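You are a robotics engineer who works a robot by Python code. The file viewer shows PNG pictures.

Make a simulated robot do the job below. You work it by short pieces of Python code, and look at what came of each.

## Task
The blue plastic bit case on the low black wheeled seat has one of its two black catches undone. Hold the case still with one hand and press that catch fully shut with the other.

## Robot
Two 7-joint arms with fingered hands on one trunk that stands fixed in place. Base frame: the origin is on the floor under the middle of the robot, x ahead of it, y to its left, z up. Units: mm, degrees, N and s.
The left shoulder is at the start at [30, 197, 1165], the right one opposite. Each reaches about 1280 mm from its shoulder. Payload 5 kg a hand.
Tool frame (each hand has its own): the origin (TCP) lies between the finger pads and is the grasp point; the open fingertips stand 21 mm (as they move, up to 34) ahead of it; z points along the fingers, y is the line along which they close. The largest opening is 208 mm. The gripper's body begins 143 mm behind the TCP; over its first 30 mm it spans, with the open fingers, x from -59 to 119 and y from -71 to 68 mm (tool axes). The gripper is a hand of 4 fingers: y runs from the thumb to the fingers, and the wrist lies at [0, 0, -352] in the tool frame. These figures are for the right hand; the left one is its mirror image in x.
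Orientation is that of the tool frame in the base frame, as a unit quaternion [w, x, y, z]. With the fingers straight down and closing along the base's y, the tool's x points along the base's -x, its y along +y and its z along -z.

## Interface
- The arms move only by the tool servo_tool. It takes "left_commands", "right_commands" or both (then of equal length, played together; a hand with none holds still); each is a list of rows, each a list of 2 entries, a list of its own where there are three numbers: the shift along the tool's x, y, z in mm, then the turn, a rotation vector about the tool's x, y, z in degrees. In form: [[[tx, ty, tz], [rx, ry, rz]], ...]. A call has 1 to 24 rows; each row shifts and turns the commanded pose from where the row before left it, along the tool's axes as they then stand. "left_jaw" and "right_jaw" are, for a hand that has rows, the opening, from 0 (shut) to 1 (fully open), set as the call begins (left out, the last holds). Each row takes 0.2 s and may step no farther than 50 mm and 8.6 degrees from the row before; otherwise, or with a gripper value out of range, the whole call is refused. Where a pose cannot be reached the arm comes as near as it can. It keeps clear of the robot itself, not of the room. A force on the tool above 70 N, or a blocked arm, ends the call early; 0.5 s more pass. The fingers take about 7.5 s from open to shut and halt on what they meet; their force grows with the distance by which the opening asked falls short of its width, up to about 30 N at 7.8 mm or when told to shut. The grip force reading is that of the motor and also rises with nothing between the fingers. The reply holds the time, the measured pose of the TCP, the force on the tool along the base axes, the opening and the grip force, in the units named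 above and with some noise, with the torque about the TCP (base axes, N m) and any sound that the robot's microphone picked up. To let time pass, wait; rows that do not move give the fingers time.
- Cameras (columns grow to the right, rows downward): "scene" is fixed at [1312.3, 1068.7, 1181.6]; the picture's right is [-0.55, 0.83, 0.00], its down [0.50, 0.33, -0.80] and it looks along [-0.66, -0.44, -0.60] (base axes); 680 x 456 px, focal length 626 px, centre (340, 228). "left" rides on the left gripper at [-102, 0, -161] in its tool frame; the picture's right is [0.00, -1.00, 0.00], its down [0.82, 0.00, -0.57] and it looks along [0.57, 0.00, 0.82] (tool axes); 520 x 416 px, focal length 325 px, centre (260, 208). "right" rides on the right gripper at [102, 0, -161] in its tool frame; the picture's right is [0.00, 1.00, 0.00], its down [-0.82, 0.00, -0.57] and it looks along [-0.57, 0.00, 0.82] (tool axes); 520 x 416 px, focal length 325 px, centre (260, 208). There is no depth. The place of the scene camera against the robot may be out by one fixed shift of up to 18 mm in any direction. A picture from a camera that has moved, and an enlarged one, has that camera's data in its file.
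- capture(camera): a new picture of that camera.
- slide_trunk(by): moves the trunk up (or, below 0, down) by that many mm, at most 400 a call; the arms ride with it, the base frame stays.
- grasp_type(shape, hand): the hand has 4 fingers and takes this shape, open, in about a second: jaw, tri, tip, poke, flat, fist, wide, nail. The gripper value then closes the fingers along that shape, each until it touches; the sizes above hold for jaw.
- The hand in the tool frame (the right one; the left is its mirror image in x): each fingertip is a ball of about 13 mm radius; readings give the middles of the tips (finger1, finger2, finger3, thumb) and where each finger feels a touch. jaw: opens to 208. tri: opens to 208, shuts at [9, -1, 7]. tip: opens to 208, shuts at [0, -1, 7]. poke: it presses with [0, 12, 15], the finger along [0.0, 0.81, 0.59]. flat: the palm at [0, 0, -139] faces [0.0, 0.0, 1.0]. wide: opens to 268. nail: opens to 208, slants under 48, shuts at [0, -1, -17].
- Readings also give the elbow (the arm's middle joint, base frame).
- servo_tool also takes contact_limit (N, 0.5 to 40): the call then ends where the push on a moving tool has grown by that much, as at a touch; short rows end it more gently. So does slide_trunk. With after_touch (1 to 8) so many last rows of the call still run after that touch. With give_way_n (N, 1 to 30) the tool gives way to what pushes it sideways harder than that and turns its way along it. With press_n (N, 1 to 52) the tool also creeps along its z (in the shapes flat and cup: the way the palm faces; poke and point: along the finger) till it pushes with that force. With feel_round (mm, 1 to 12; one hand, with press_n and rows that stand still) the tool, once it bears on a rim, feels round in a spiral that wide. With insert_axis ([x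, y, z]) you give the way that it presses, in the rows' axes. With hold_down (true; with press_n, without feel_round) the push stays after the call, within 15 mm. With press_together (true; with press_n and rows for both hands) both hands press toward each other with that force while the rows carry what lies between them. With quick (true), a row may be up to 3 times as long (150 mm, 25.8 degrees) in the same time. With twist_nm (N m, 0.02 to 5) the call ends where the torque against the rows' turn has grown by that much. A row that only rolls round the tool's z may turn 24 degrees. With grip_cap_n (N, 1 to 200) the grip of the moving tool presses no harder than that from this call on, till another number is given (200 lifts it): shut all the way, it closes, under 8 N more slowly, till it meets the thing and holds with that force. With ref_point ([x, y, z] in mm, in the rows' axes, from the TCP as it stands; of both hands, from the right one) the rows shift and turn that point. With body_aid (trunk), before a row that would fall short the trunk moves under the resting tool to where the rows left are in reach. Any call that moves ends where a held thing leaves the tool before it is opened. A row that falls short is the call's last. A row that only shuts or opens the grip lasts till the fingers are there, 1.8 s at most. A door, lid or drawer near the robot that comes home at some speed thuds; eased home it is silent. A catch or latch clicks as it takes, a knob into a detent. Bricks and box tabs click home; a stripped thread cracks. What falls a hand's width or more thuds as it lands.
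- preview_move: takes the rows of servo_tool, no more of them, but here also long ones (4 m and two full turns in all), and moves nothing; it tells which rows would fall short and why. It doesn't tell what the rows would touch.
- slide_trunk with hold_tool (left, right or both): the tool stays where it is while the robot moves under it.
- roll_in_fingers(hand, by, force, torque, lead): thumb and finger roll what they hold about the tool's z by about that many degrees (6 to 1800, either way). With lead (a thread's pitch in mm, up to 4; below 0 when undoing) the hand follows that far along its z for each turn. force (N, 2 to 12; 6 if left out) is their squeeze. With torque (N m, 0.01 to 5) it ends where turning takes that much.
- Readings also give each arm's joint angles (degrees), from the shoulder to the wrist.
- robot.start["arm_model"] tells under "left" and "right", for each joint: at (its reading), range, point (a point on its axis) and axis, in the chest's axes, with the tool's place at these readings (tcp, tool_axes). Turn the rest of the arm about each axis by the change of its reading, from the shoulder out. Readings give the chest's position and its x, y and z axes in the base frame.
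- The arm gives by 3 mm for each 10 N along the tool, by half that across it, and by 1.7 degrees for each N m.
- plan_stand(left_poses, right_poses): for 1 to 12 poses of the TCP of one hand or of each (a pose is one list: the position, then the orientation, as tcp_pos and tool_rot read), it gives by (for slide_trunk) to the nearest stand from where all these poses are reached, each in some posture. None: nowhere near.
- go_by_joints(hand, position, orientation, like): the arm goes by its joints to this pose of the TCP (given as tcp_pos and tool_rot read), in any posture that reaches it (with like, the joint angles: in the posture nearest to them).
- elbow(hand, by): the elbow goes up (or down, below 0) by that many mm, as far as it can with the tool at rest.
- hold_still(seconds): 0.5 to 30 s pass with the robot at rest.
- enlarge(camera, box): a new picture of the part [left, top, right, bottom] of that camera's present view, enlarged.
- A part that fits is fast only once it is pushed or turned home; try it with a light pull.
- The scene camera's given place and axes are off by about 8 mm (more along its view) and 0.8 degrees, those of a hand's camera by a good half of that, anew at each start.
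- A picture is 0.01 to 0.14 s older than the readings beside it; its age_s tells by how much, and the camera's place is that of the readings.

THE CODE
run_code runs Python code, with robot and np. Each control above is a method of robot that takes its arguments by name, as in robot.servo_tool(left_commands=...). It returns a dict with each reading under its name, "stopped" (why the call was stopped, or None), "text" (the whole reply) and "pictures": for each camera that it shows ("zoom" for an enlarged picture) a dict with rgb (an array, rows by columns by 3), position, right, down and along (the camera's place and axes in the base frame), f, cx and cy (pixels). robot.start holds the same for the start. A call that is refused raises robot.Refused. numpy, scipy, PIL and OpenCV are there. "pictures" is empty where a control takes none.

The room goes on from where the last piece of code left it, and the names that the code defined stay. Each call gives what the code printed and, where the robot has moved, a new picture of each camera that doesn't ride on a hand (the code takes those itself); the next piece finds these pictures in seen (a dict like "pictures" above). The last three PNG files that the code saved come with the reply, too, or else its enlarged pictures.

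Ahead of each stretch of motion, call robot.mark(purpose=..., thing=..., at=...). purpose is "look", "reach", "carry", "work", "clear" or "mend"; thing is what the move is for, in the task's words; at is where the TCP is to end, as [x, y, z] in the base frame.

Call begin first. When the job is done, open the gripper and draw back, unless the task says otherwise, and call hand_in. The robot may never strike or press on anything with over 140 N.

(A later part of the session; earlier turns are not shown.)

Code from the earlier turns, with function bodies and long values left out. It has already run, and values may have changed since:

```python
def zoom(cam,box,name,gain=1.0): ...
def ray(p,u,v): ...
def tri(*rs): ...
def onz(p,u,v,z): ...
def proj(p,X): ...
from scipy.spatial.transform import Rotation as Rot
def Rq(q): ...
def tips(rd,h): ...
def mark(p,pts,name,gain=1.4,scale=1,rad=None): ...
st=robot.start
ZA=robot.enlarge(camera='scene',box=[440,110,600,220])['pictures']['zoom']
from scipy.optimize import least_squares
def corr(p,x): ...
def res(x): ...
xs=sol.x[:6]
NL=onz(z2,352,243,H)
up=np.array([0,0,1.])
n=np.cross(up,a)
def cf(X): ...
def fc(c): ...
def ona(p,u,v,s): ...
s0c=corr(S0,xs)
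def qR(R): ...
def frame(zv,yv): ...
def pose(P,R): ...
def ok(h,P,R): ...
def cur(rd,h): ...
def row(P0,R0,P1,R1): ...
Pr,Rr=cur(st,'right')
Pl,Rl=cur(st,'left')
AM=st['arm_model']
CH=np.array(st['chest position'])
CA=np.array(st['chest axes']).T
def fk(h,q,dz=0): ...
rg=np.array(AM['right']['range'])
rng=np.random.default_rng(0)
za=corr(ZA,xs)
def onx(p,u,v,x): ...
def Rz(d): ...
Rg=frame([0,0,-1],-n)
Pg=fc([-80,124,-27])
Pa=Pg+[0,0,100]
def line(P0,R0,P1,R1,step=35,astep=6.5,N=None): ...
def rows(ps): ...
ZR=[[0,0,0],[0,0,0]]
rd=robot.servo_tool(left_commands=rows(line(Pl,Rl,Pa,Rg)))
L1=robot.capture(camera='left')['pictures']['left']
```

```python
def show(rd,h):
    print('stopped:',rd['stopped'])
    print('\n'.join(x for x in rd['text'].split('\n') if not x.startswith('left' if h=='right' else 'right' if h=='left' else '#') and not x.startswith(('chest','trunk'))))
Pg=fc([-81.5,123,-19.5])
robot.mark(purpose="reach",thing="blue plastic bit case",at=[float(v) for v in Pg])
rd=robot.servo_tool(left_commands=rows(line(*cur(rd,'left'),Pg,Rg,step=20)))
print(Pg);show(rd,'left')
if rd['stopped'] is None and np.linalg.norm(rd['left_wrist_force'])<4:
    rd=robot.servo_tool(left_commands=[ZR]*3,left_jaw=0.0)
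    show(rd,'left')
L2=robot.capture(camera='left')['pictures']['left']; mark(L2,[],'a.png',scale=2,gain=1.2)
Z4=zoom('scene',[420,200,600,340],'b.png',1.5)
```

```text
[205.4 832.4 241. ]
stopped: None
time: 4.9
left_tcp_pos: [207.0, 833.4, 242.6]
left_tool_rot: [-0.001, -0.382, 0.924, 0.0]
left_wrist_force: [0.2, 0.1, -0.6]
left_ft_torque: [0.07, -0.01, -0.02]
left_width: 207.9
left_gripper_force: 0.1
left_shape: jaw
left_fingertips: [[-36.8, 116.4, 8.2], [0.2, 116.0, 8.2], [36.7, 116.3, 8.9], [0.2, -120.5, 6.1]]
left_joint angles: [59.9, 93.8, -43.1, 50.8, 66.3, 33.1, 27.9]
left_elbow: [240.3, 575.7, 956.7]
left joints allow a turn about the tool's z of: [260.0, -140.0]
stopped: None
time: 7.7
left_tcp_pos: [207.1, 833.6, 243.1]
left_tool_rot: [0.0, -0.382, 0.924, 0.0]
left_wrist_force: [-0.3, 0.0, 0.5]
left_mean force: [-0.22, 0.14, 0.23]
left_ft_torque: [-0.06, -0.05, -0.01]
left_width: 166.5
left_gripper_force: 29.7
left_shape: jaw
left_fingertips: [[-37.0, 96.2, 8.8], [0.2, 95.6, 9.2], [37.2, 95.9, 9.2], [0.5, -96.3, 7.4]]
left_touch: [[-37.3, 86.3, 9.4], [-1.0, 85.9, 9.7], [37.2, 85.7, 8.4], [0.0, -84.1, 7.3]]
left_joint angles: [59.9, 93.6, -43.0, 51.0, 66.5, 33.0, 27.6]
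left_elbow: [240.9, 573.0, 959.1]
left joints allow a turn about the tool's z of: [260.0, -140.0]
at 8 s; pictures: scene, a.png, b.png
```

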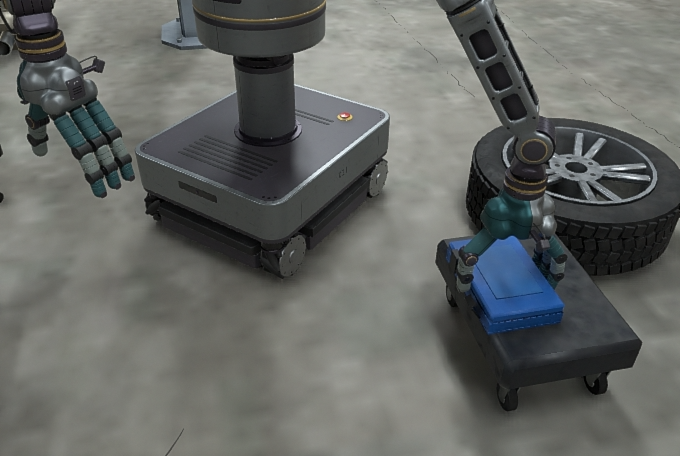

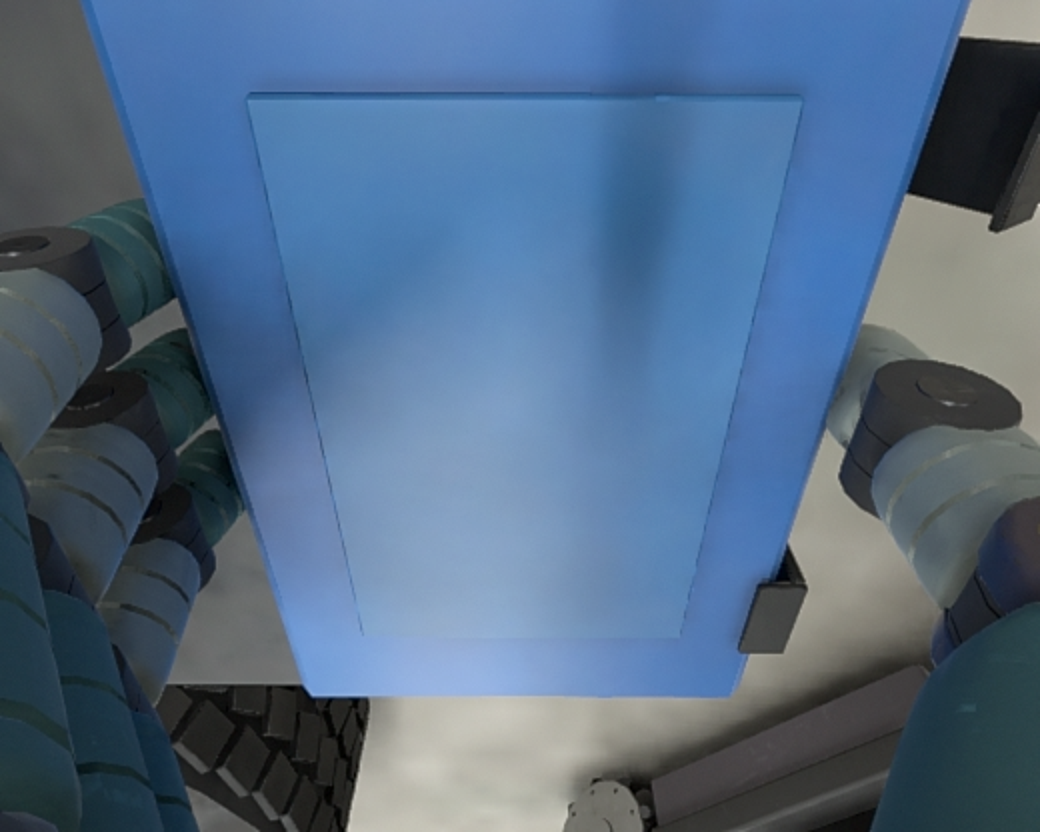

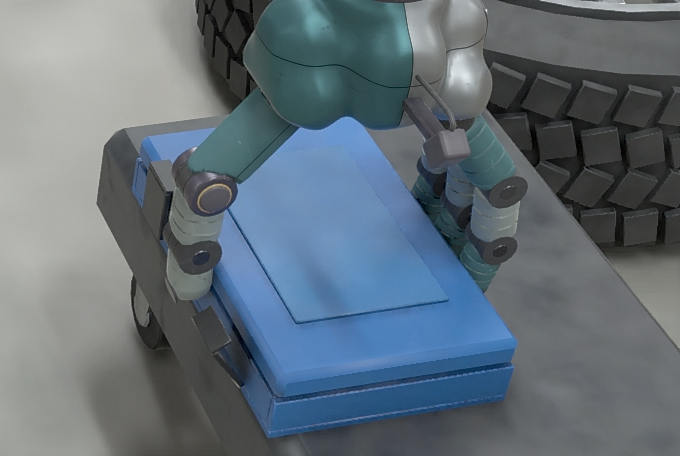

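```python
rdG=rd; PG,RG=cur(rd,'left')
for (u1,v1),(u2,v2) in (((343,24),(248,98)),((694,25),(802,100)),((717,469),(783,653)),((861,113),(1033,217)),((833,119),(997,232)),((774,100),(907,195))):
    X,e=tri(ray(L1,u1/2,v1/2),ray(L2,u2/2,v2/2)); print(cf(X),np.round(e,1))
print([cf(PG+RG@np.array(t)) for t in rd['left_touch']])
Z5=corr(robot.enlarge(camera='scene',box=[435,262,535,337])['pictures']['zoom'],xs)
mark(Z5,[tips(rd,'left')[3]],'a.png',gain=1.6,rad=13)
mark(Z5,[PG+RG@np.array(rd['left_touch'][3]),fc([0,0,0]),fc([35,33,-8]),fc([5,-5,-53.5])],'b.png',gain=1.6)
```

```text
[-134.    39.5    5. ] [0.9 0.9]
[-29.9  38.6  12.7] [0.6 0.6]
[  8.8 211.    7.2] [0.3 0.3]
[33.8 64.8 -2.7] [0.5 0.5]
[21.2 65.3  5.5] [0.6 0.6]
[ 4.1 60.6 -3.3] [0. 0.]
[array([-167.4,   83.5,  -26.8]), array([-167.1,  119.8,  -27.1]), array([-166.9,  158. ,  -25.8]), array([  2.9, 121. , -24.7])]
at 8 s; pictures: a.png, b.png
```

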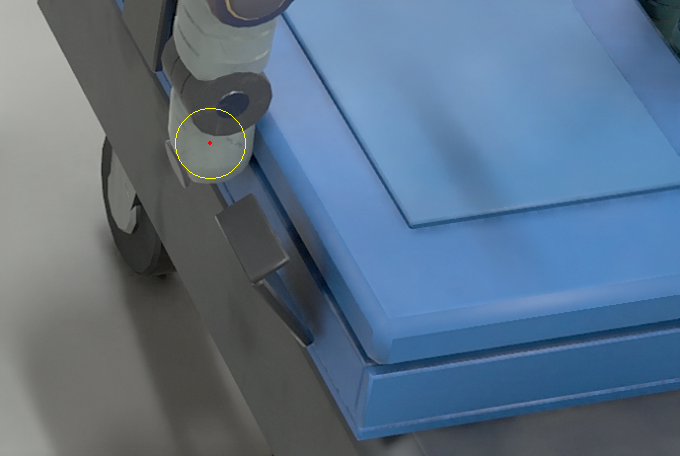

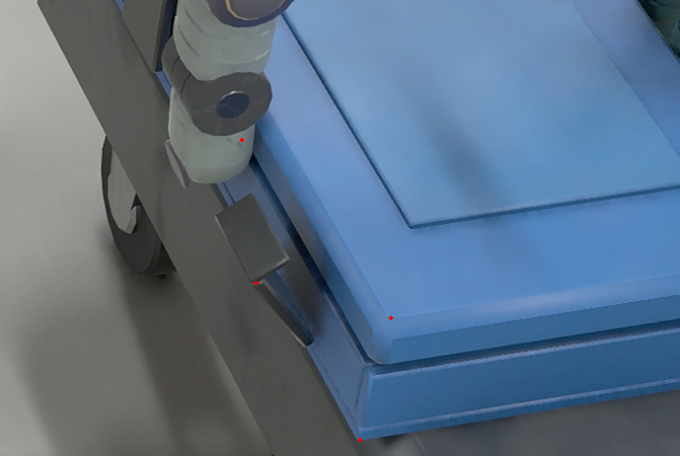

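```python
Pm=np.array([340.,625,520]); Rm=Rz(25-45)@Rg
robot.mark(purpose="carry",thing="blue plastic bit case",at=[float(v) for v in Pm])
rd=robot.servo_tool(left_commands=[[[0,0,-d],[0,0,0]] for d in (3,5,7,8,7)])
show(rd,'left')
L3=robot.capture(camera='left')['pictures']['left']; mark(L3,[],'a.png',scale=2,gain=1.2)
Z4=zoom('scene',[420,200,600,340],'b.png',1.5)
```

```text
stopped: None
time: 9.3
left_tcp_pos: [206.6, 833.6, 273.7]
left_tool_rot: [0.0, -0.382, 0.924, 0.002]
left_wrist_force: [-0.1, 1.0, -8.0]
left_ft_torque: [0.04, -0.06, 0.0]
left_width: 166.6
left_gripper_force: 29.9
left_shape: jaw
left_fingertips: [[-37.0, 96.2, 8.8], [0.2, 95.6, 9.2], [37.2, 95.9, 9.2], [0.5, -96.3, 7.4]]
left_touch: [[-37.3, 85.7, 8.9], [-0.8, 85.5, 9.5], [36.4, 86.3, 9.4], [-0.2, -84.0, 6.8]]
left_joint angles: [58.4, 88.9, -40.9, 58.1, 67.3, 31.4, 23.3]
left_elbow: [256.5, 586.2, 998.2]
left joints allow a turn about the tool's z of: [260.0, -150.0]
at 9 s; pictures: scene, a.png, b.png
```

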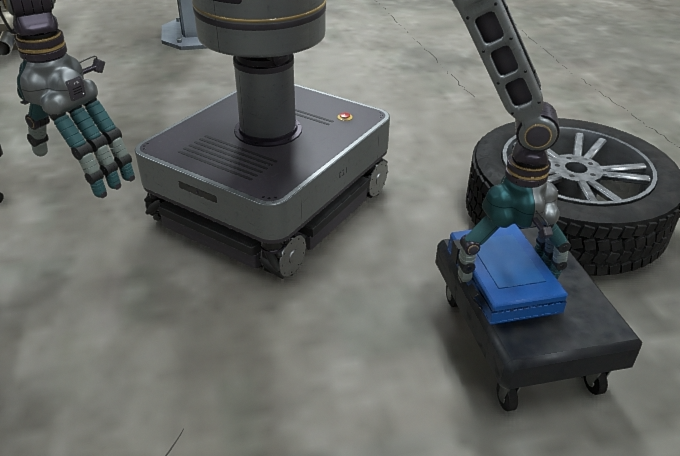

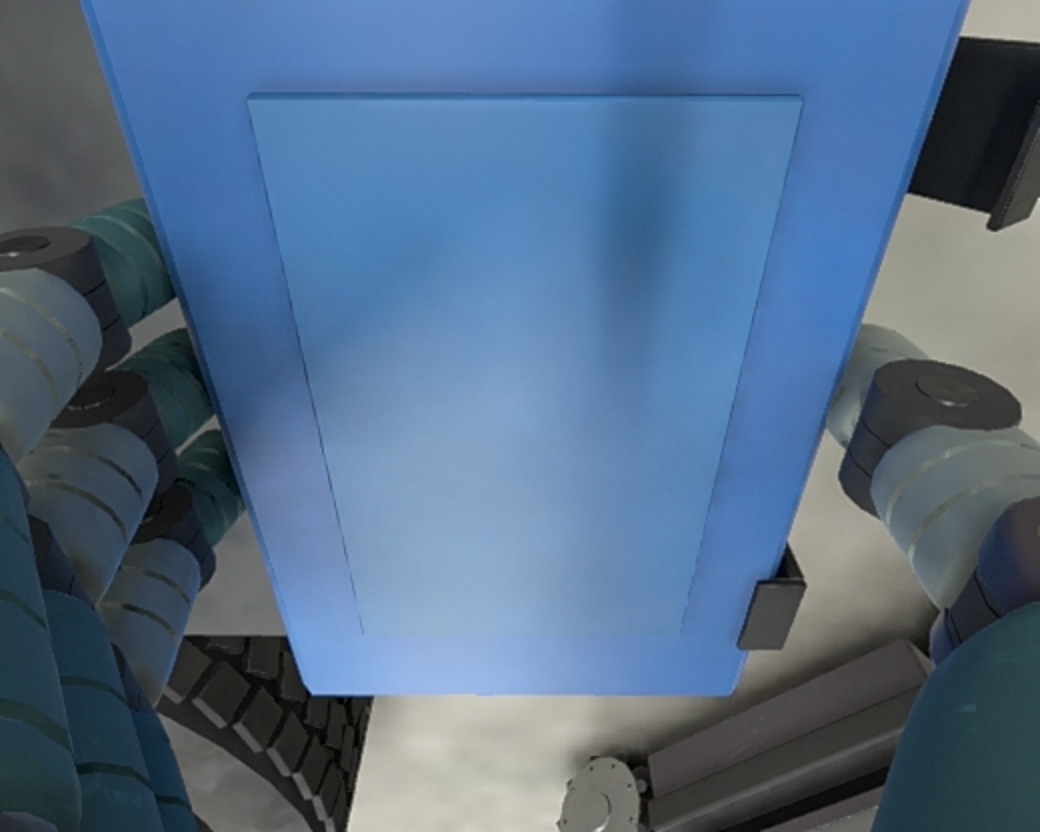

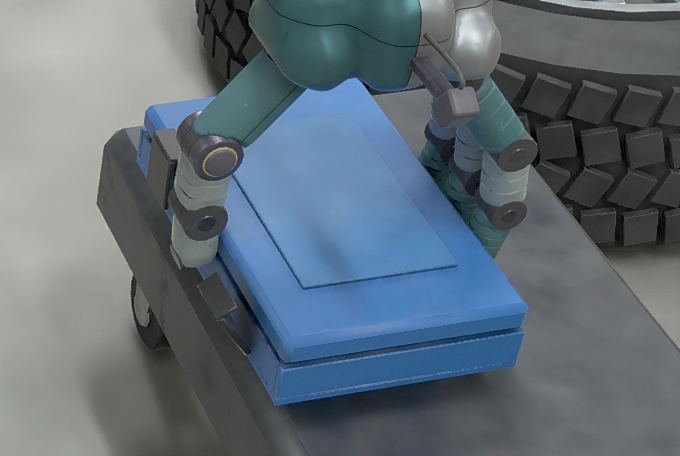

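```python
import cv2
def shift(A,B,box):
    x0,y0,x1,y1=box
    g=lambda p: cv2.cvtColor(p['rgb'],cv2.COLOR_RGB2GRAY).astype('float32')[y0:y1,x0:x1]
    W=np.eye(2,3,dtype='float32')
    try:
        cc,W=cv2.findTransformECC(g(A),g(B),W,cv2.MOTION_TRANSLATION,(3,100,1e-6),None,3); return np.round(W[:,2],2).tolist()
    except Exception as e: return None
BX=dict(labelL=(112,36,140,62),labelR=(388,36,414,62),hookF=(372,312,402,334),hookN=(484,100,518,124),lidFR=(352,336,380,358),lidFL=(148,344,176,356))
for k,b in BX.items(): print(k,shift(L2,L3,b))
Z6=corr(robot.enlarge(camera='scene',box=[437,252,537,327])['pictures']['zoom'],xs)
P_,R_=cur(rd,'left')
mark(Z6,[P_+R_@np.array(rd['left_touch'][3])],'a.png',gain=1.6)
```

```text
labelL [0.1899999976158142, 0.18000000715255737]
labelR [0.009999999776482582, -0.009999999776482582]
hookF [-0.46000000834465027, -2.109999895095825]
hookN [-1.1200000047683716, -0.7099999785423279]
lidFR None
lidFL [0.27000001072883606, -0.9300000071525574]
at 9 s; pictures: a.png
```

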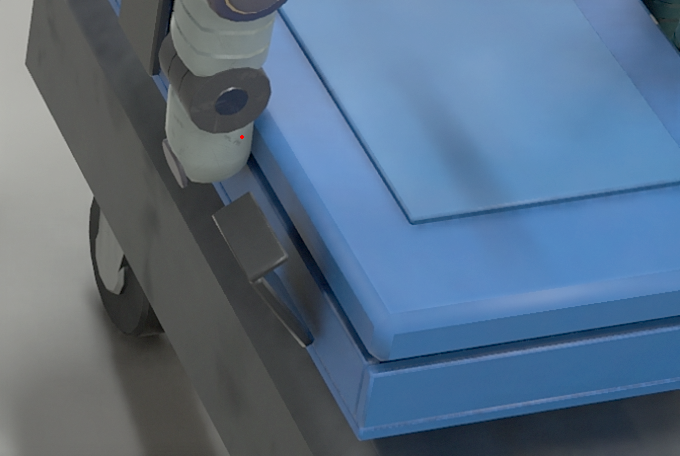

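```python
print('hub',ona(Z5,232,104,121-17),'hub rim centre',ona(Z5,228,103,121-15),'ball',cf(tips(rdG,'left')[3]), ona(Z5,211,141,121))
def onn(p,u,v,s):
    o,d=ray(p,u,v); return cf(o+d*(s-(o-NL)@n)/(d@n))
print('seam',onn(Z5,251,162,6),onn(Z5,367,374,6))
# label corners: scene against hand camera
for (u,v),(u1,v1),(u2,v2) in (((412,225),(694,25),(802,100)),((217,214),(861,113),(1033,217))):
    X,e=tri(ray(Z5,u,v),ray(L1,u1/2,v1/2),ray(L2,u2/2,v2/2));print(cf(X),np.round(e,1))
def ontoolx(p,P,R,u,v,x):
    o,d=ray(p,u,v);o=R.T@(o-P);d=R.T@d;return o+d*(x-o[0])/d[0]
print('thumb hub',ontoolx(L2,PG,RG,946/2,394/2,-15),'finger hub',ontoolx(L2,PG,RG,82/2,397/2,-15))
```

```text
hub [ 18.4 104.   10.3] hub rim centre [ 19.  106.    9.1] ball [ 15.1 121.5 -24.8] [ 15.3 121.  -23.2]
seam [  6.  105.5 -21.5] [  6.   -2.2 -23.5]
[-25.8  40.2   0.9] [0.9 1.6 0.8]
[36.1 65.8 -5.9] [0.7 1.  0.4]
thumb hub [ -15.  -105.3  -24.7] finger hub [-15.  106.8 -27.2]
at 9 s; pictures: none, as the robot has not moved
```

```python
robot.mark(purpose="mend",thing="blue plastic bit case",at=[float(v) for v in PG-[0,0,12]])
rd=robot.servo_tool(left_commands=[[[0,0,d],[0,0,0]] for d in (7,9,7,4,2,1)])
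show(rd,'left')
rd=robot.servo_tool(left_commands=[ZR],left_jaw=0.86)
print(rd['left_width'],rd['left_tcp_pos'])
rd=robot.servo_tool(left_commands=[[[0.5,-0.3,4],[0,0,0]]]*3,contact_limit=4)
show(rd,'left')
if rd['stopped'] is None:
    rd=robot.servo_tool(left_commands=[ZR],left_jaw=0.0)
    show(rd,'left')
L4=robot.capture(camera='left')['pictures']['left']; mark(L4,[],'a.png',scale=2,gain=1.2)
Z7=corr(robot.enlarge(camera='scene',box=[435,262,535,337])['pictures']['zoom'],xs)
mark(Z7,[tips(rd,'left')[3]],'b.png',gain=1.6,rad=13)
```

```text
stopped: None
time: 10.7
left_tcp_pos: [205.8, 834.0, 243.5]
left_tool_rot: [-0.001, -0.383, 0.924, -0.001]
left_wrist_force: [-0.2, 0.7, -4.4]
left_ft_torque: [-0.14, -0.11, 0.01]
left_width: 166.5
left_gripper_force: 30.1
left_shape: jaw
left_fingertips: [[-37.0, 96.2, 8.8], [0.2, 95.6, 9.2], [37.2, 95.9, 9.2], [0.5, -96.3, 7.4]]
left_touch: [[-36.4, 85.6, 9.5], [0.1, 86.2, 9.7], [37.1, 86.0, 9.5], [0.8, -83.9, 5.7]]
left_joint angles: [60.1, 93.1, -42.0, 51.4, 65.8, 32.6, 27.3]
left_elbow: [239.4, 581.6, 959.9]
left joints allow a turn about the tool's z of: [260.0, -140.0]
178.8 [205.7, 834.0, 241.6]
stopped: None
time: 13.3
left_tcp_pos: [206.6, 832.1, 230.3]
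left_tool_rot: [-0.002, -0.383, 0.924, 0.001]
left_wrist_force: [0.6, -0.1, 0.4]
left_ft_torque: [0.0, -0.03, 0.02]
left_width: 178.8
left_gripper_force: 0.1
left_shape: jaw
left_fingertips: [[-36.8, 102.8, 9.0], [-0.4, 102.6, 8.7], [36.6, 101.7, 8.7], [0.3, -104.9, 5.4]]
left_joint angles: [60.8, 95.2, -42.7, 48.4, 65.0, 32.8, 29.4]
left_elbow: [235.1, 571.0, 948.1]
left joints allow a turn about the tool's z of: [260.0, -140.0]
stopped: None
time: 14.8
left_tcp_pos: [207.0, 831.7, 230.1]
left_tool_rot: [0.0, -0.383, 0.924, 0.001]
left_wrist_force: [0.5, -0.3, 0.3]
left_mean force: [-0.44, 0.38, -0.11]
left_ft_torque: [-0.04, -0.05, -0.02]
left_width: 167.0
left_gripper_force: 29.8
left_shape: jaw
left_fingertips: [[-37.1, 96.7, 9.4], [-0.1, 95.9, 8.8], [37.4, 95.4, 9.0], [0.1, -95.8, 7.5]]
left_touch: [[-37.1, 85.5, 9.2], [-0.3, 86.1, 8.6], [36.6, 86.6, 8.4], [0.3, -83.7, 5.6]]
left_joint angles: [60.8, 95.2, -42.7, 48.4, 65.1, 32.8, 29.3]
left_elbow: [236.9, 575.4, 948.2]
left joints allow a turn about the tool's z of: [260.0, -140.0]
at 15 s; pictures: scene, a.png, b.png
```

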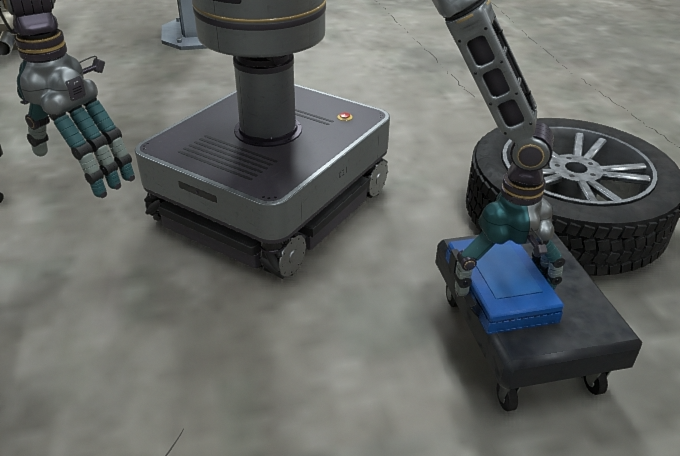

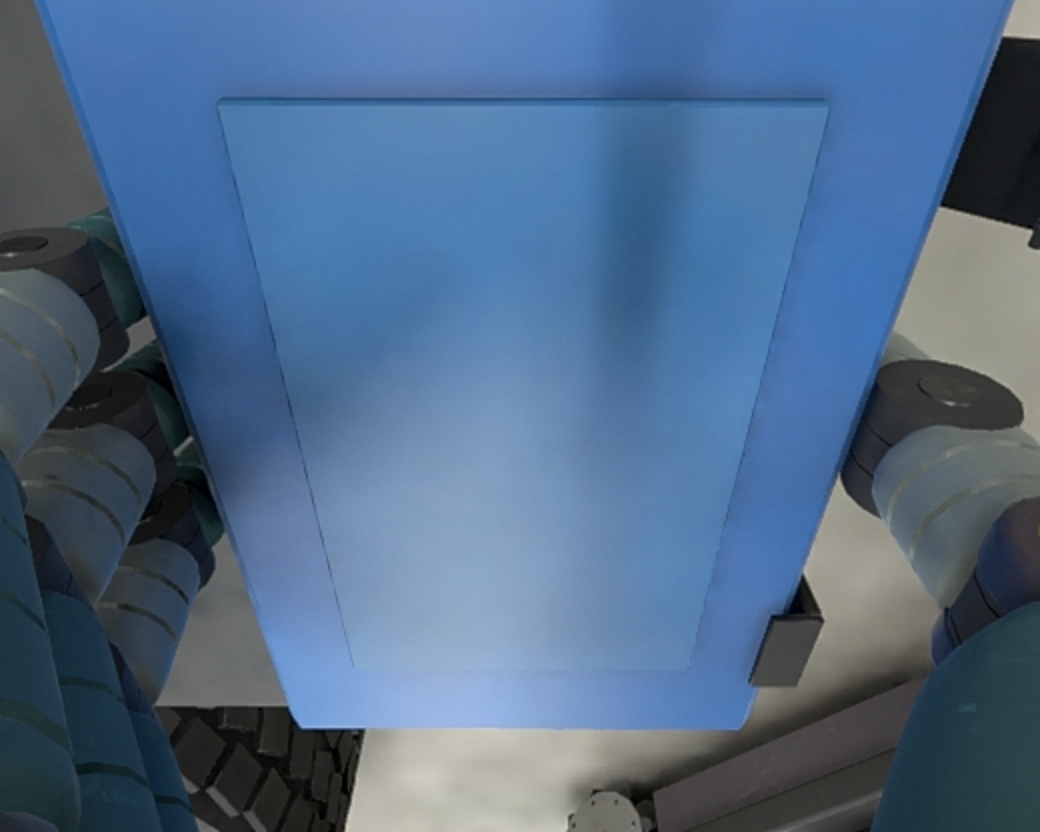

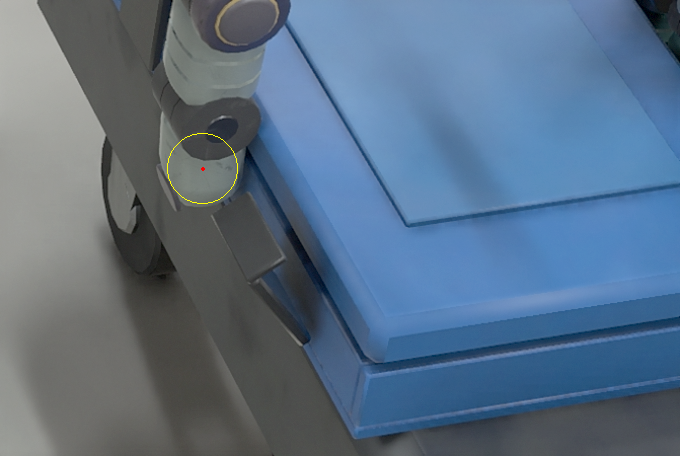

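```python
rdG=rd; PG,RG=cur(rd,'left')
Pm=np.array([340.,625,505]); Rm=Rz(25-45)@Rg
# case point (case axes as it lies now) -> base frame, for a pose of the left hand
def held(c,P,R): return P+R@RG.T@(fc(np.array(c,float)+[1.3,0,0])-PG)
C=held([25,50,-7],Pm,Rm);print(C)
robot.mark(purpose="reach",thing="undone black catch",at=[float(v) for v in C])
rd=robot.grasp_type(shape='poke',hand='right'); show(rd,'right')
Zr=corr(robot.enlarge(camera='scene',box=[0,50,200,200])['pictures']['zoom'],xs)
mark(Zr,tips(rd,'right'),'a.png',rad=13)
R1=robot.capture(camera='right')['pictures']['right']; mark(R1,tips(rd,'right'),'b.png',rad=13)
```

```text
[450.3 559.2 528.5]
stopped: None
time: 16.4
right_tcp_pos: [651.1, 8.3, 492.6]
right_tool_rot: [-0.001, 0.0, 1.0, 0.0]
right_wrist_force: [-0.6, -0.2, -0.4]
right_ft_torque: [0.02, 0.01, 0.02]
right_width: 0.2
right_gripper_force: 0.0
right_shape: poke
right_fingertips: [[36.1, 15.5, -51.6], [-0.3, 21.1, -46.7], [-36.9, 16.9, -50.1], [-0.3, 0.4, 5.7]]
right_joint angles: [-1.7, 79.0, 7.6, 87.6, -64.0, 30.8, -26.1]
right_elbow: [509.0, -194.7, 1220.0]
at 16 s; pictures: scene, a.png, b.png
```

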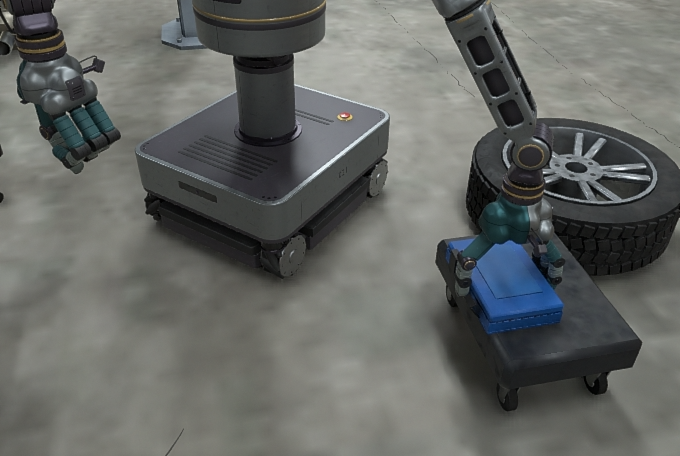

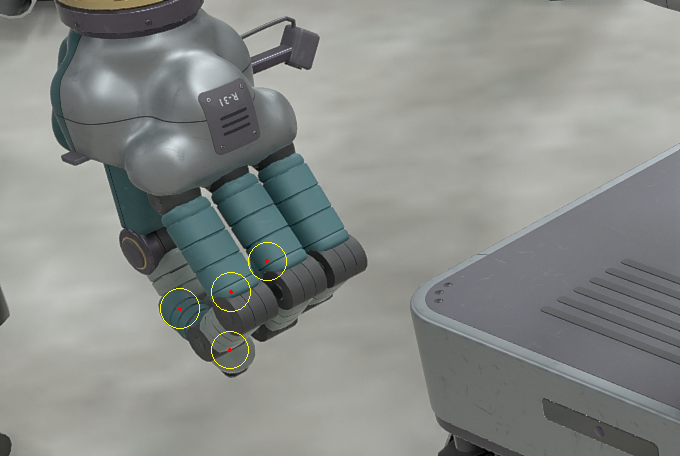

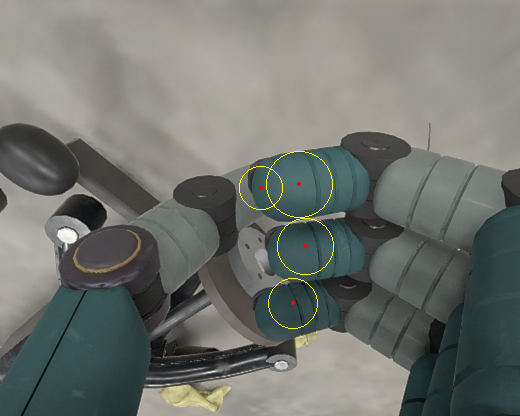

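```python
BALL=np.array([-0.3,0.4,5.7])
nm_=-Rm[:,1]; am_=Rm[:,0]
def rpose(tilt,roll):
    zv=-nm_*np.cos(np.radians(tilt))-up*np.sin(np.radians(tilt))
    return frame(zv,up)@Rz(roll)
def chain(pts,r_):
    return [(np.array(p)*(1-t)+np.array(q)*t,r_) for p,q in zip(pts,pts[1:]) for t in np.linspace(0,1,6)]
RS=sum([chain([[x,46,-143],[x,91,-78],[x,53,-42],[x,17,-50]],18) for x in(-37,0,37)],[])+chain([[0,-46,-143],[0,-55,-65],[0,-29,-16],[0,0,6]],17)+[(np.array([102,0,-161]),25)]
LS=chain([[0,-46,-143],[0,-97,-79],[0,-105,-27],[0,-96,7]],20)+[(np.array([-102,0,-161]),25),(np.array([0,0,-175]),85)]
for tilt,roll in ((30,0),(30,20),(30,-20),(35,20)):
    Rp=rpose(tilt,roll); Pe=held([22,49,-7],Pm,Rm)-Rp@BALL
    print(tilt,roll,min(np.linalg.norm(Pe+Rp@p-Pm-Rm@q)-r1-r2 for p,r1 in RS for q,r2 in LS).round(1), np.round(Rp[:,1]@am_,2))
Rp=rpose(30,20); Ps=held([85,49,-16],Pm,Rm)-Rp@BALL; Pe=held([10,49,-7],Pm,Rm)-Rp@BALL
def bez(pts,R0,R1,N,rlag=0.0,rlead=1.0):
    t=np.linspace(0,1,N+1); s=0.25*t+0.75*(3*t*t-2*t**3); rv=Rot.from_matrix(R0.T@R1).as_rotvec(); out=[]
    for k in s:
        p=[np.array(x,float) for x in pts]
        while len(p)>1: p=[x*(1-k)+y*k for x,y in zip(p,p[1:])]
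        kk=np.clip((k-rlag)/(rlead-rlag),0,1)
        out.append((p[0],R0@Rot.from_rotvec(rv*kk).as_matrix()))
    return out
Pr,Rr=cur(rd,'right')
lp=bez([PG,PG+[0,0,170],Pm],RG,Rm,20,rlag=0.1); rp=bez([Pr,Ps+nm_*150,Ps],Rr,Rp,20)
print(Ps,Pe,max(np.linalg.norm(x[0]) for x in rows(rp)),max(np.linalg.norm(x[1]) for x in rows(rp)))
print(robot.preview_move(left_commands=rows(lp)+[ZR],right_commands=rows(rp)+[row(Ps,Rp,Pe,Rp)])['text'])
```

```text
30 0 6.0 -0.0
30 20 20.1 -0.34
30 -20 -2.5 0.34
35 20 17.6 -0.34
[478.3 500.4 522.3] [446.7 568.5 531.1] 38.99403903485405 4.123535320125928
every row is in reach
left fingertips at the last pose, as now bent (base frame): [[332.0, 726.0, 496.0], [299.0, 711.0, 496.0], [265.0, 695.0, 496.0], [380.0, 537.0, 498.0]]
right fingertips at the last pose, as now bent (base frame): [[433.0, 528.0, 581.0], [466.0, 543.0, 572.0], [501.0, 546.0, 559.0], [444.0, 573.0, 529.0]]
at 16 s; pictures: scene
```

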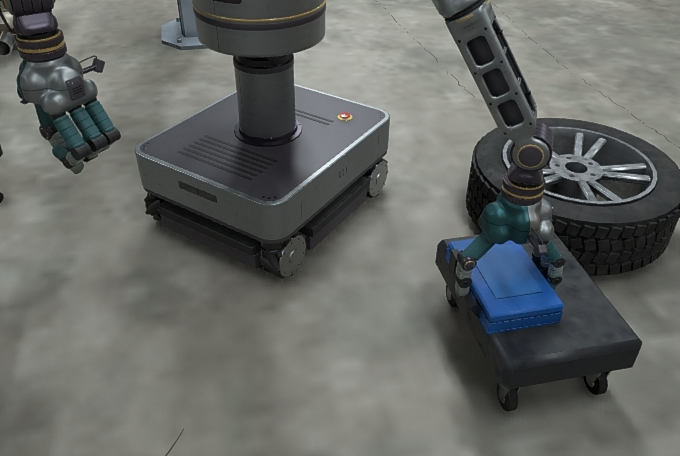

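```python
robot.mark(purpose="carry",thing="blue plastic bit case",at=[float(v) for v in Pm])
rd=robot.servo_tool(left_commands=rows(lp),right_commands=rows(rp))
show(rd,'both')
PL,RL=cur(rd,'left')
L5=robot.capture(camera='left')['pictures']['left']; mark(L5,[],'a.png',scale=2,gain=1.2)
u,v=proj(s0c,C)
Z8=corr(robot.enlarge(camera='scene',box=[int(u-70),int(v-50),int(u+70),int(v+44)])['pictures']['zoom'],xs)
cp=[held(c,PL,RL) for c in ([35,33,-8],[35,67,-8],[9,33,-43],[0,0,0])]
mark(Z8,cp+[tips(rd,'right')[3]],'b.png',gain=1.5)
R2=robot.capture(camera='right')['pictures']['right']; mark(R2,cp,'c.png',scale=2)
```

```text
stopped: None
time: 21.7
left_tcp_pos: [339.3, 623.8, 503.1]
left_tool_rot: [0.001, -0.217, 0.976, 0.001]
left_wrist_force: [0.3, -0.3, -7.7]
left_ft_torque: [0.07, -0.02, -0.01]
left_width: 166.5
left_gripper_force: 29.8
left_shape: jaw
left_fingertips: [[-37.1, 96.7, 9.4], [-0.1, 95.9, 8.8], [37.4, 95.4, 9.0], [0.1, -95.8, 7.5]]
left_touch: [[-37.1, 85.7, 9.1], [0.1, 85.7, 9.6], [36.4, 86.2, 8.8], [0.0, -83.9, 3.9]]
left_joint angles: [38.9, 55.2, -24.8, 109.1, 77.6, 7.9, -12.2]
left_elbow: [340.9, 539.0, 1296.7]
right_tcp_pos: [478.6, 499.8, 523.9]
right_tool_rot: [-0.193, -0.039, 0.866, 0.46]
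right_wrist_force: [-0.1, 0.1, -1.0]
right_ft_torque: [-0.01, 0.03, 0.0]
right_width: 0.2
right_gripper_force: 0.1
right_shape: poke
right_fingertips: [[36.6, 17.4, -53.4], [0.2, 17.9, -52.6], [-38.1, 16.9, -52.1], [0.4, -1.1, 6.4]]
right_joint angles: [6.0, 117.4, 48.9, 57.6, -28.9, 38.2, -80.0]
right_elbow: [442.2, -121.9, 928.6]
left joints allow a turn about the tool's z of: [310.0, -190.0]
right joints allow a turn about the tool's z of: [300.0, -90.0]
at 22 s; pictures: scene, a.png, b.png, c.png
```

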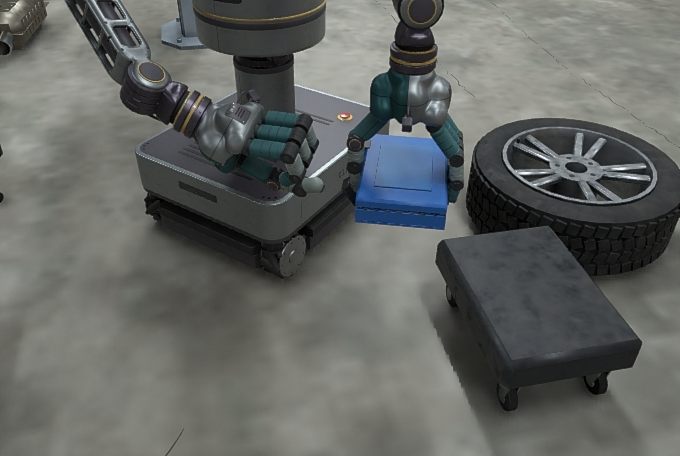

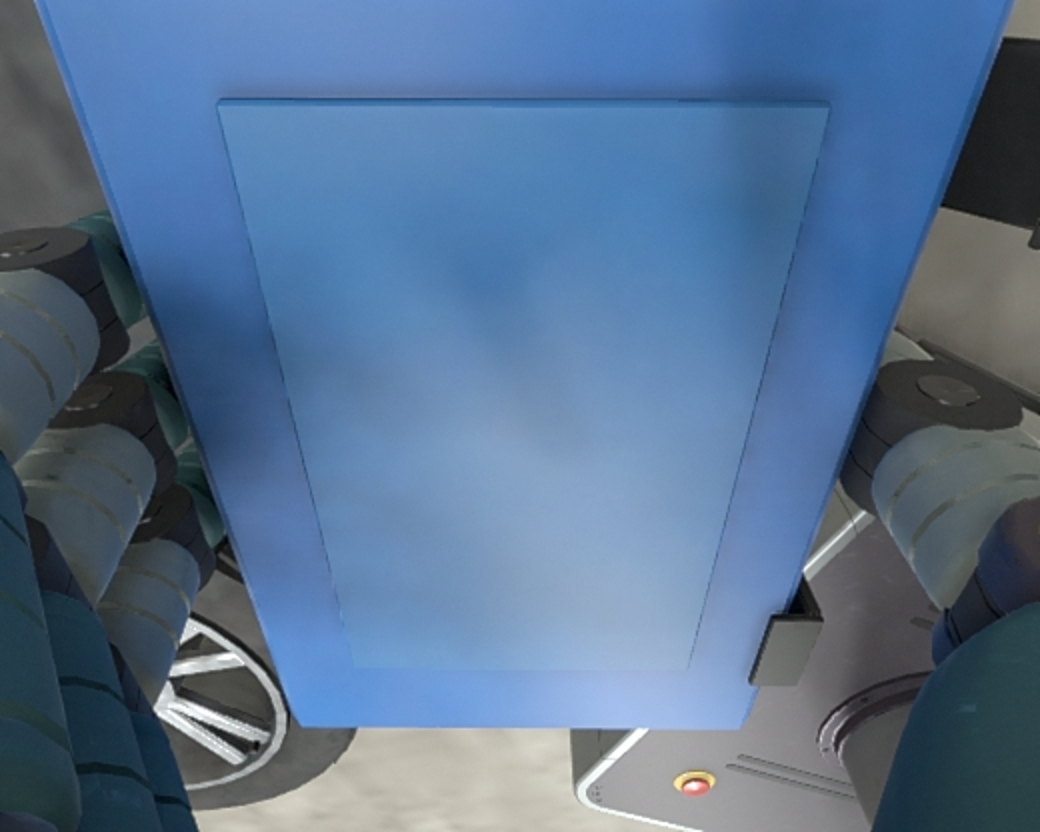

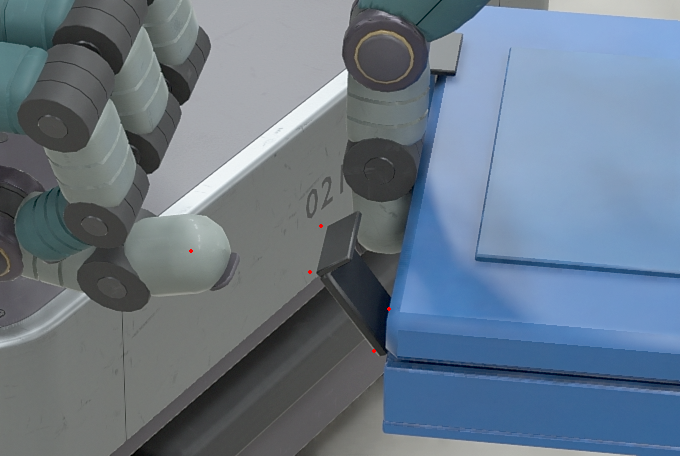

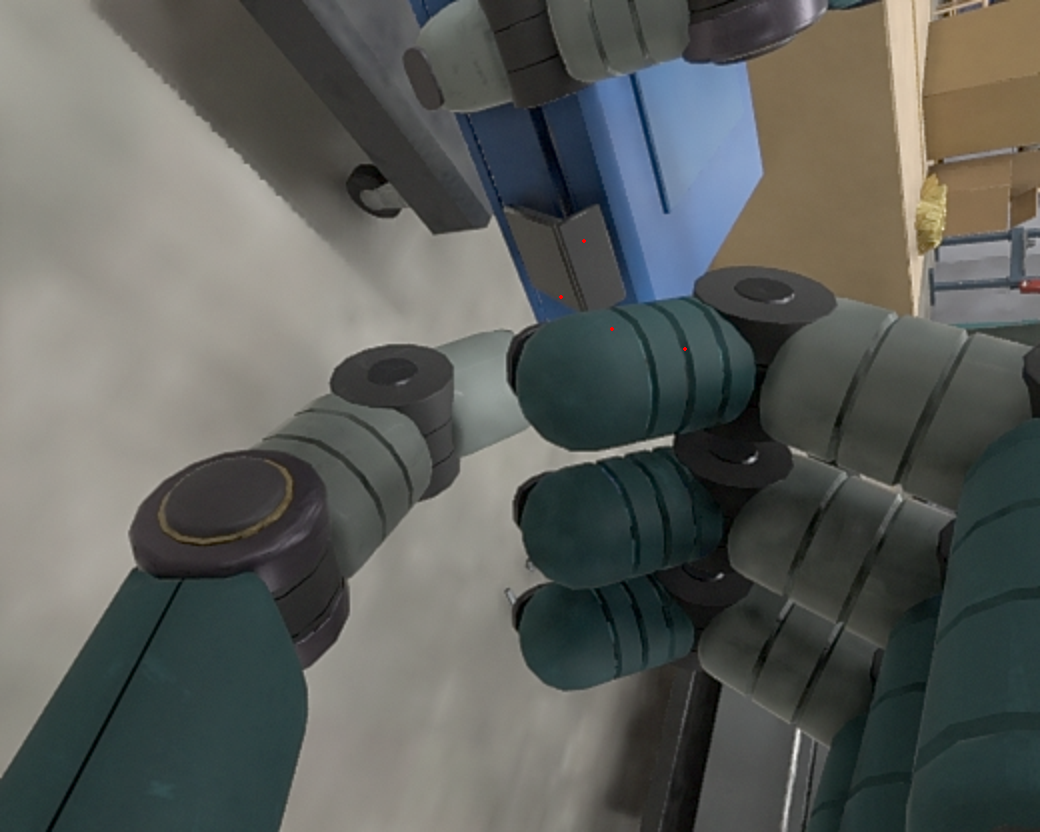

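```python
def uncase(X,P,R): return cf(PG+RG@R.T@(np.array(X)-P))-[1.3,0,0]
print('left thumb in right cam',proj(R2,tips(rd,'left')[3])*2,'own tips',[proj(R2,t)*2 for t in tips(rd,'right')])
print('left thumb in scene',proj(Z8,tips(rd,'left')[3]))
for nm,(u,v),(u2,v2) in (('top2',(329,226),(557,224)),('tip2',(360,212),(598,205)),('tip1',(352,256),(627,295)),('NL',(395,313),(651,310)),('label',(476,259),(667,211)),('lthumb',(382,222),(461,58)),('rthumb',(191,253),(512,378))):
    X,e=tri(ray(Z8,u,v),ray(R2,u2/2,v2/2)); print(nm,uncase(X,PL,RL),np.round(e,1))
print('kin lthumb',uncase(tips(rd,'left')[3],PL,RL),'kin rthumb',uncase(tips(rd,'right')[3],PL,RL))
```

```text
left thumb in right cam [479.9  69.1] own tips [array([610. , 377.1]), array([600. , 512.8]), array([586.4, 619.5]), array([516.5, 376.1])]
left thumb in scene [385.8 220.2]
top2 [ 34.   75.1 -14.6] [1.7 1.7]
tip2 [21.1 73.9 -5.8] [1.3 1.3]
tip1 [20.5 39.5 -5. ] [1.8 1.8]
NL [ -1.4  17.  -12. ] [1.3 1.3]
label [-28.6  47.7  -5.8] [0.5 0.5]
lthumb [ 16.7 127.4 -42.2] [0.1 0.1]
rthumb [ 85.4  49.3 -14.9] [0.4 0.4]
kin lthumb [ 14.6 122.3 -38.1] kin rthumb [ 85.   49.3 -13.8]
at 22 s; pictures: none, as the robot has not moved
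```

```python
Pr,Rr=cur(rd,'right'); BALL=np.array(rd['right_fingertips'][3])
def tb(c): return held(c,PL,RL)-Rr@BALL
way=[[78,50,-16],[68,52,-19],[58,53,-21],[50,53,-21.5]]
prs=[[46,53,-21],[42,53,-19.5],[38,53,-17.5],[34,53,-15.3],[31,53,-13.7],[28,53,-12.3],[26,53,-11.5],[24,53,-11],[23,53,-10.8]]
ps=[(Pr,Rr)]+[(tb(c),Rr) for c in way+prs]
robot.mark(purpose="work",thing="undone black catch",at=[float(v) for v in ps[-1][0]])
rd=robot.servo_tool(right_commands=rows(ps)+[ZR]*2,contact_limit=16)
show(rd,'both')
def look():
    global L6,Z9,R3
    P_,R_=cur(rd,'left'); print('ball',uncase(tips(rd,'right')[3],P_,R_))
    L6=robot.capture(camera='left')['pictures']['left']; mark(L6,[],'a.png',scale=2,gain=1.2)
    u,v=proj(s0c,C)
    Z9=corr(robot.enlarge(camera='scene',box=[int(u-60),int(v-56),int(u+70),int(v+34)])['pictures']['zoom'],xs); mark(Z9,[],'b.png',gain=1.5)
    R3=robot.capture(camera='right')['pictures']['right']; mark(R3,[],'c.png',scale=2)
look()
```

```text
stopped: None
time: 25.5
left_tcp_pos: [337.3, 625.9, 503.9]
left_tool_rot: [0.002, -0.223, 0.975, 0.001]
left_wrist_force: [-3.1, 4.5, -7.1]
left_mean force: [-2.15, 5.5, -6.64]
left_ft_torque: [-0.1, -0.15, 0.35]
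left_width: 166.5
left_gripper_force: 29.9
left_shape: jaw
left_fingertips: [[-37.3, 96.2, 8.4], [-0.1, 95.9, 8.8], [37.4, 95.4, 9.0], [0.1, -95.8, 7.5]]
left_touch: [[-36.5, 86.1, 7.9], [0.3, 86.2, 8.1], [37.2, 85.5, 9.3], [-0.4, -84.0, 3.7]]
left_joint angles: [39.1, 55.2, -25.0, 109.0, 77.7, 8.3, -11.8]
left_elbow: [340.3, 540.8, 1294.9]
right_tcp_pos: [449.5, 553.6, 526.5]
right_tool_rot: [-0.191, -0.04, 0.867, 0.459]
right_wrist_force: [2.3, -6.3, -0.8]
right_mean force: [2.75, -5.33, -0.89]
right_ft_torque: [-0.01, -0.05, 0.03]
right_width: 0.2
right_gripper_force: 0.1
right_shape: poke
right_fingertips: [[36.6, 17.4, -53.4], [0.2, 17.9, -52.6], [-38.1, 16.9, -52.1], [0.4, -1.1, 6.4]]
right_touch: [-, -, -, [9.2, 4.6, 24.0]]
right_joint angles: [-2.0, 117.1, 44.8, 55.3, -17.3, 34.2, -83.8]
right_elbow: [438.5, -66.9, 950.0]
right joints allow a turn about the tool's z of: [290.0, -90.0]
heard: click
ball [ 27.6  53.2 -12.1]
at 26 s; pictures: scene, a.png, b.png, c.png
```

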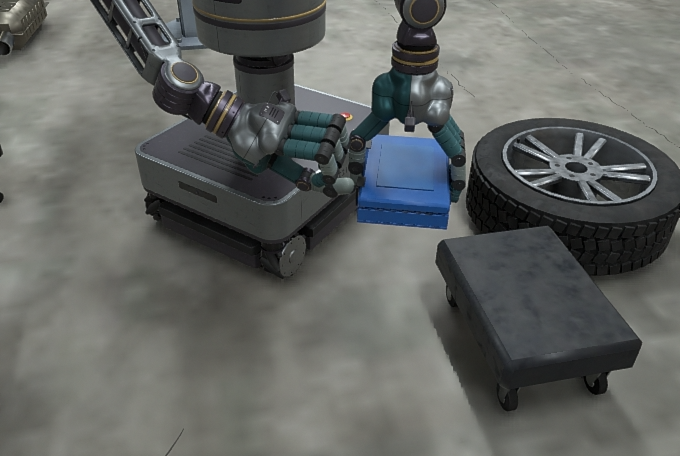

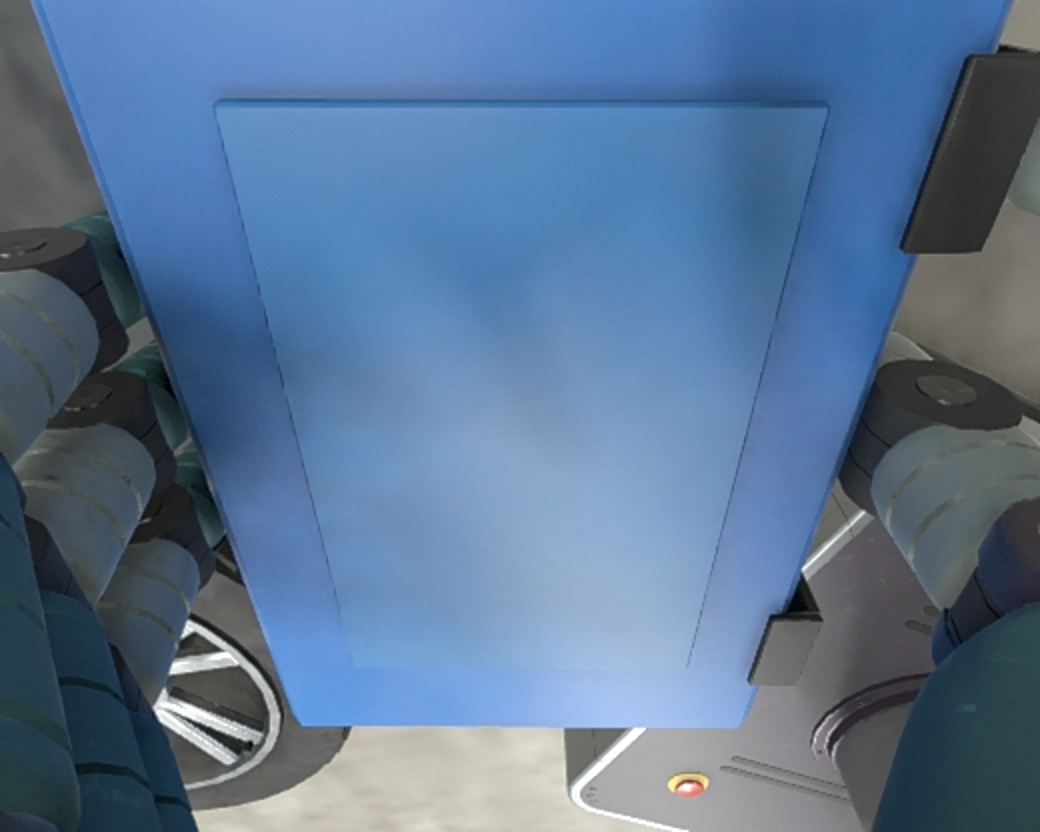

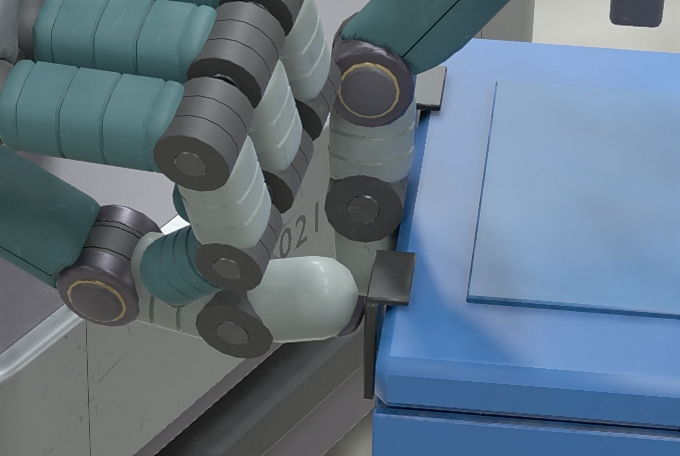

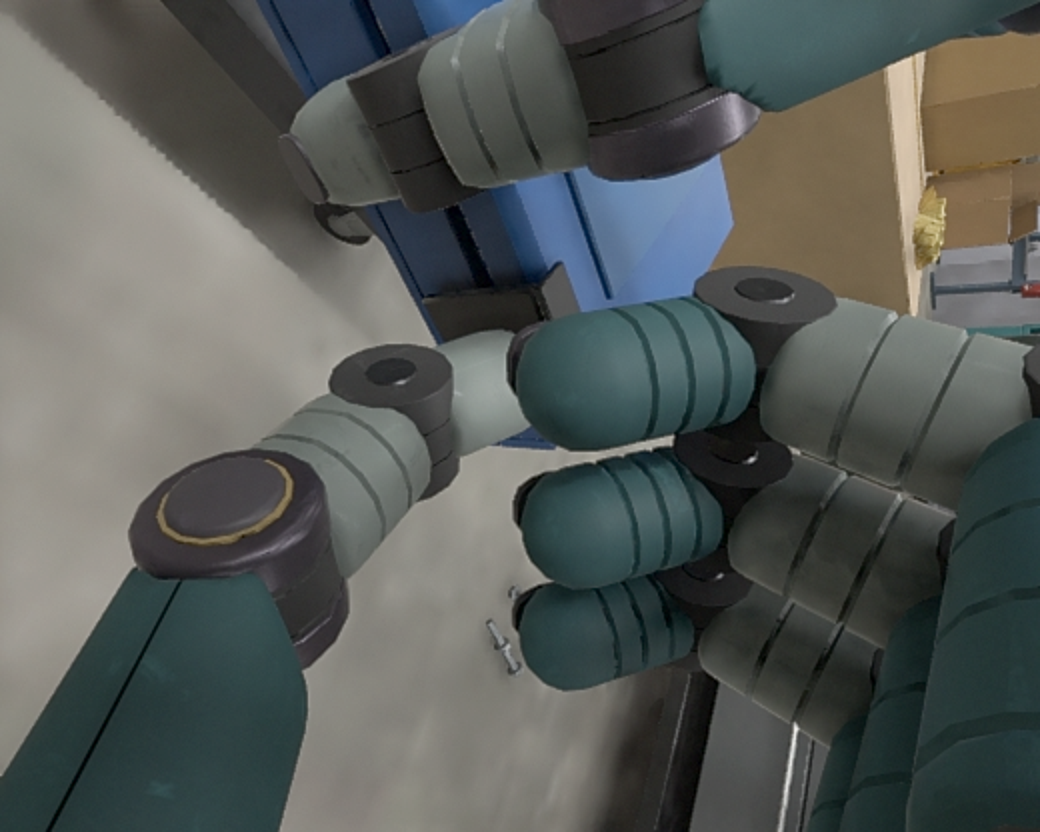

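```python
def ontoolz(p,P,R,u,v,z):
    o,d=ray(p,u,v);o=R.T@(o-P);d=R.T@d;return o+d*(z-o[2])/d[2]
P_,R_=cur(rd,'left')
for nm,(u,v,zt) in dict(nearTipA=(966,55,-35),nearTipB=(902,251,-35),nearOut=(981,252,-35),farTipA=(771,616,-35),farTipB=(749,684,-35),farOut=(795,685,-35),farOutA=(821,615,-35),labN=(828,104,-32),labF=(688,668,-32)).items():
    print(nm,ontoolz(L6,P_,R_,u/2,v/2,zt))
```

```text
nearTipA [-91.9 -74.4 -35. ]
nearTipB [-57.3 -75.2 -35. ]
nearOut [-57.1 -91.2 -35. ]
farTipA [ 56.3 -74.3 -35. ]
farTipB [ 91.2 -74.8 -35. ]
farOut [ 91.8 -90.3 -35. ]
farOutA [ 55.8 -89.3 -35. ]
labN [-83.7 -54.2 -32. ]
labF [ 86.8 -54.6 -32. ]
at 26 s; pictures: none, as the robot has not moved
```

```python
Pr,Rr=cur(rd,'right'); Pb=Pr+nm_*150
print(robot.preview_move(right_commands=[row(Pr,Rr,Pb,Rr)])['text'].split('\n')[0])
robot.mark(purpose="clear",thing="undone black catch",at=[float(v) for v in Pb])
L6p=L6
rd=robot.servo_tool(right_commands=rows(line(Pr,Rr,Pb,Rr,step=30)))
show(rd,'both'); look()
print('hook shift px',shift(L6p,L6,(445,105,475,130)),'label',shift(L6p,L6,(400,40,426,66)))
```

```text
every row is in reach
stopped: None
time: 27.4
left_tcp_pos: [339.4, 624.1, 503.4]
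left_tool_rot: [0.001, -0.217, 0.976, 0.0]
left_wrist_force: [-0.6, 0.7, -7.5]
left_ft_torque: [0.03, -0.05, 0.02]
left_width: 166.6
left_gripper_force: 30.1
left_shape: jaw
left_fingertips: [[-36.9, 96.5, 9.2], [-0.1, 95.9, 8.8], [37.4, 95.4, 9.0], [0.1, -95.8, 7.5]]
left_touch: [[-36.3, 86.2, 8.1], [-0.3, 86.2, 9.7], [36.6, 86.3, 8.9], [0.5, -84.4, 3.8]]
left_joint angles: [38.9, 55.3, -24.9, 109.0, 77.5, 8.0, -12.1]
left_elbow: [342.2, 538.0, 1294.8]
right_tcp_pos: [509.4, 417.2, 524.8]
right_tool_rot: [-0.192, -0.037, 0.865, 0.462]
right_wrist_force: [0.5, 1.4, 0.2]
right_ft_torque: [-0.11, -0.03, -0.02]
right_width: 0.2
right_gripper_force: 0.0
right_shape: poke
right_fingertips: [[36.6, 17.4, -53.4], [0.2, 17.9, -52.6], [-38.1, 16.9, -52.1], [-0.3, 0.2, 5.7]]
right_joint angles: [11.2, 110.7, 41.3, 62.6, -18.4, 39.4, -88.2]
right_elbow: [460.4, -180.2, 958.5]
right joints allow a turn about the tool's z of: [300.0, -90.0]
ball [173.2  55.4 -12.4]
hook shift px [0.38999998569488525, -0.25] label [0.8899999856948853, -0.5199999809265137]
at 27 s; pictures: scene, a.png, b.png, c.png
```

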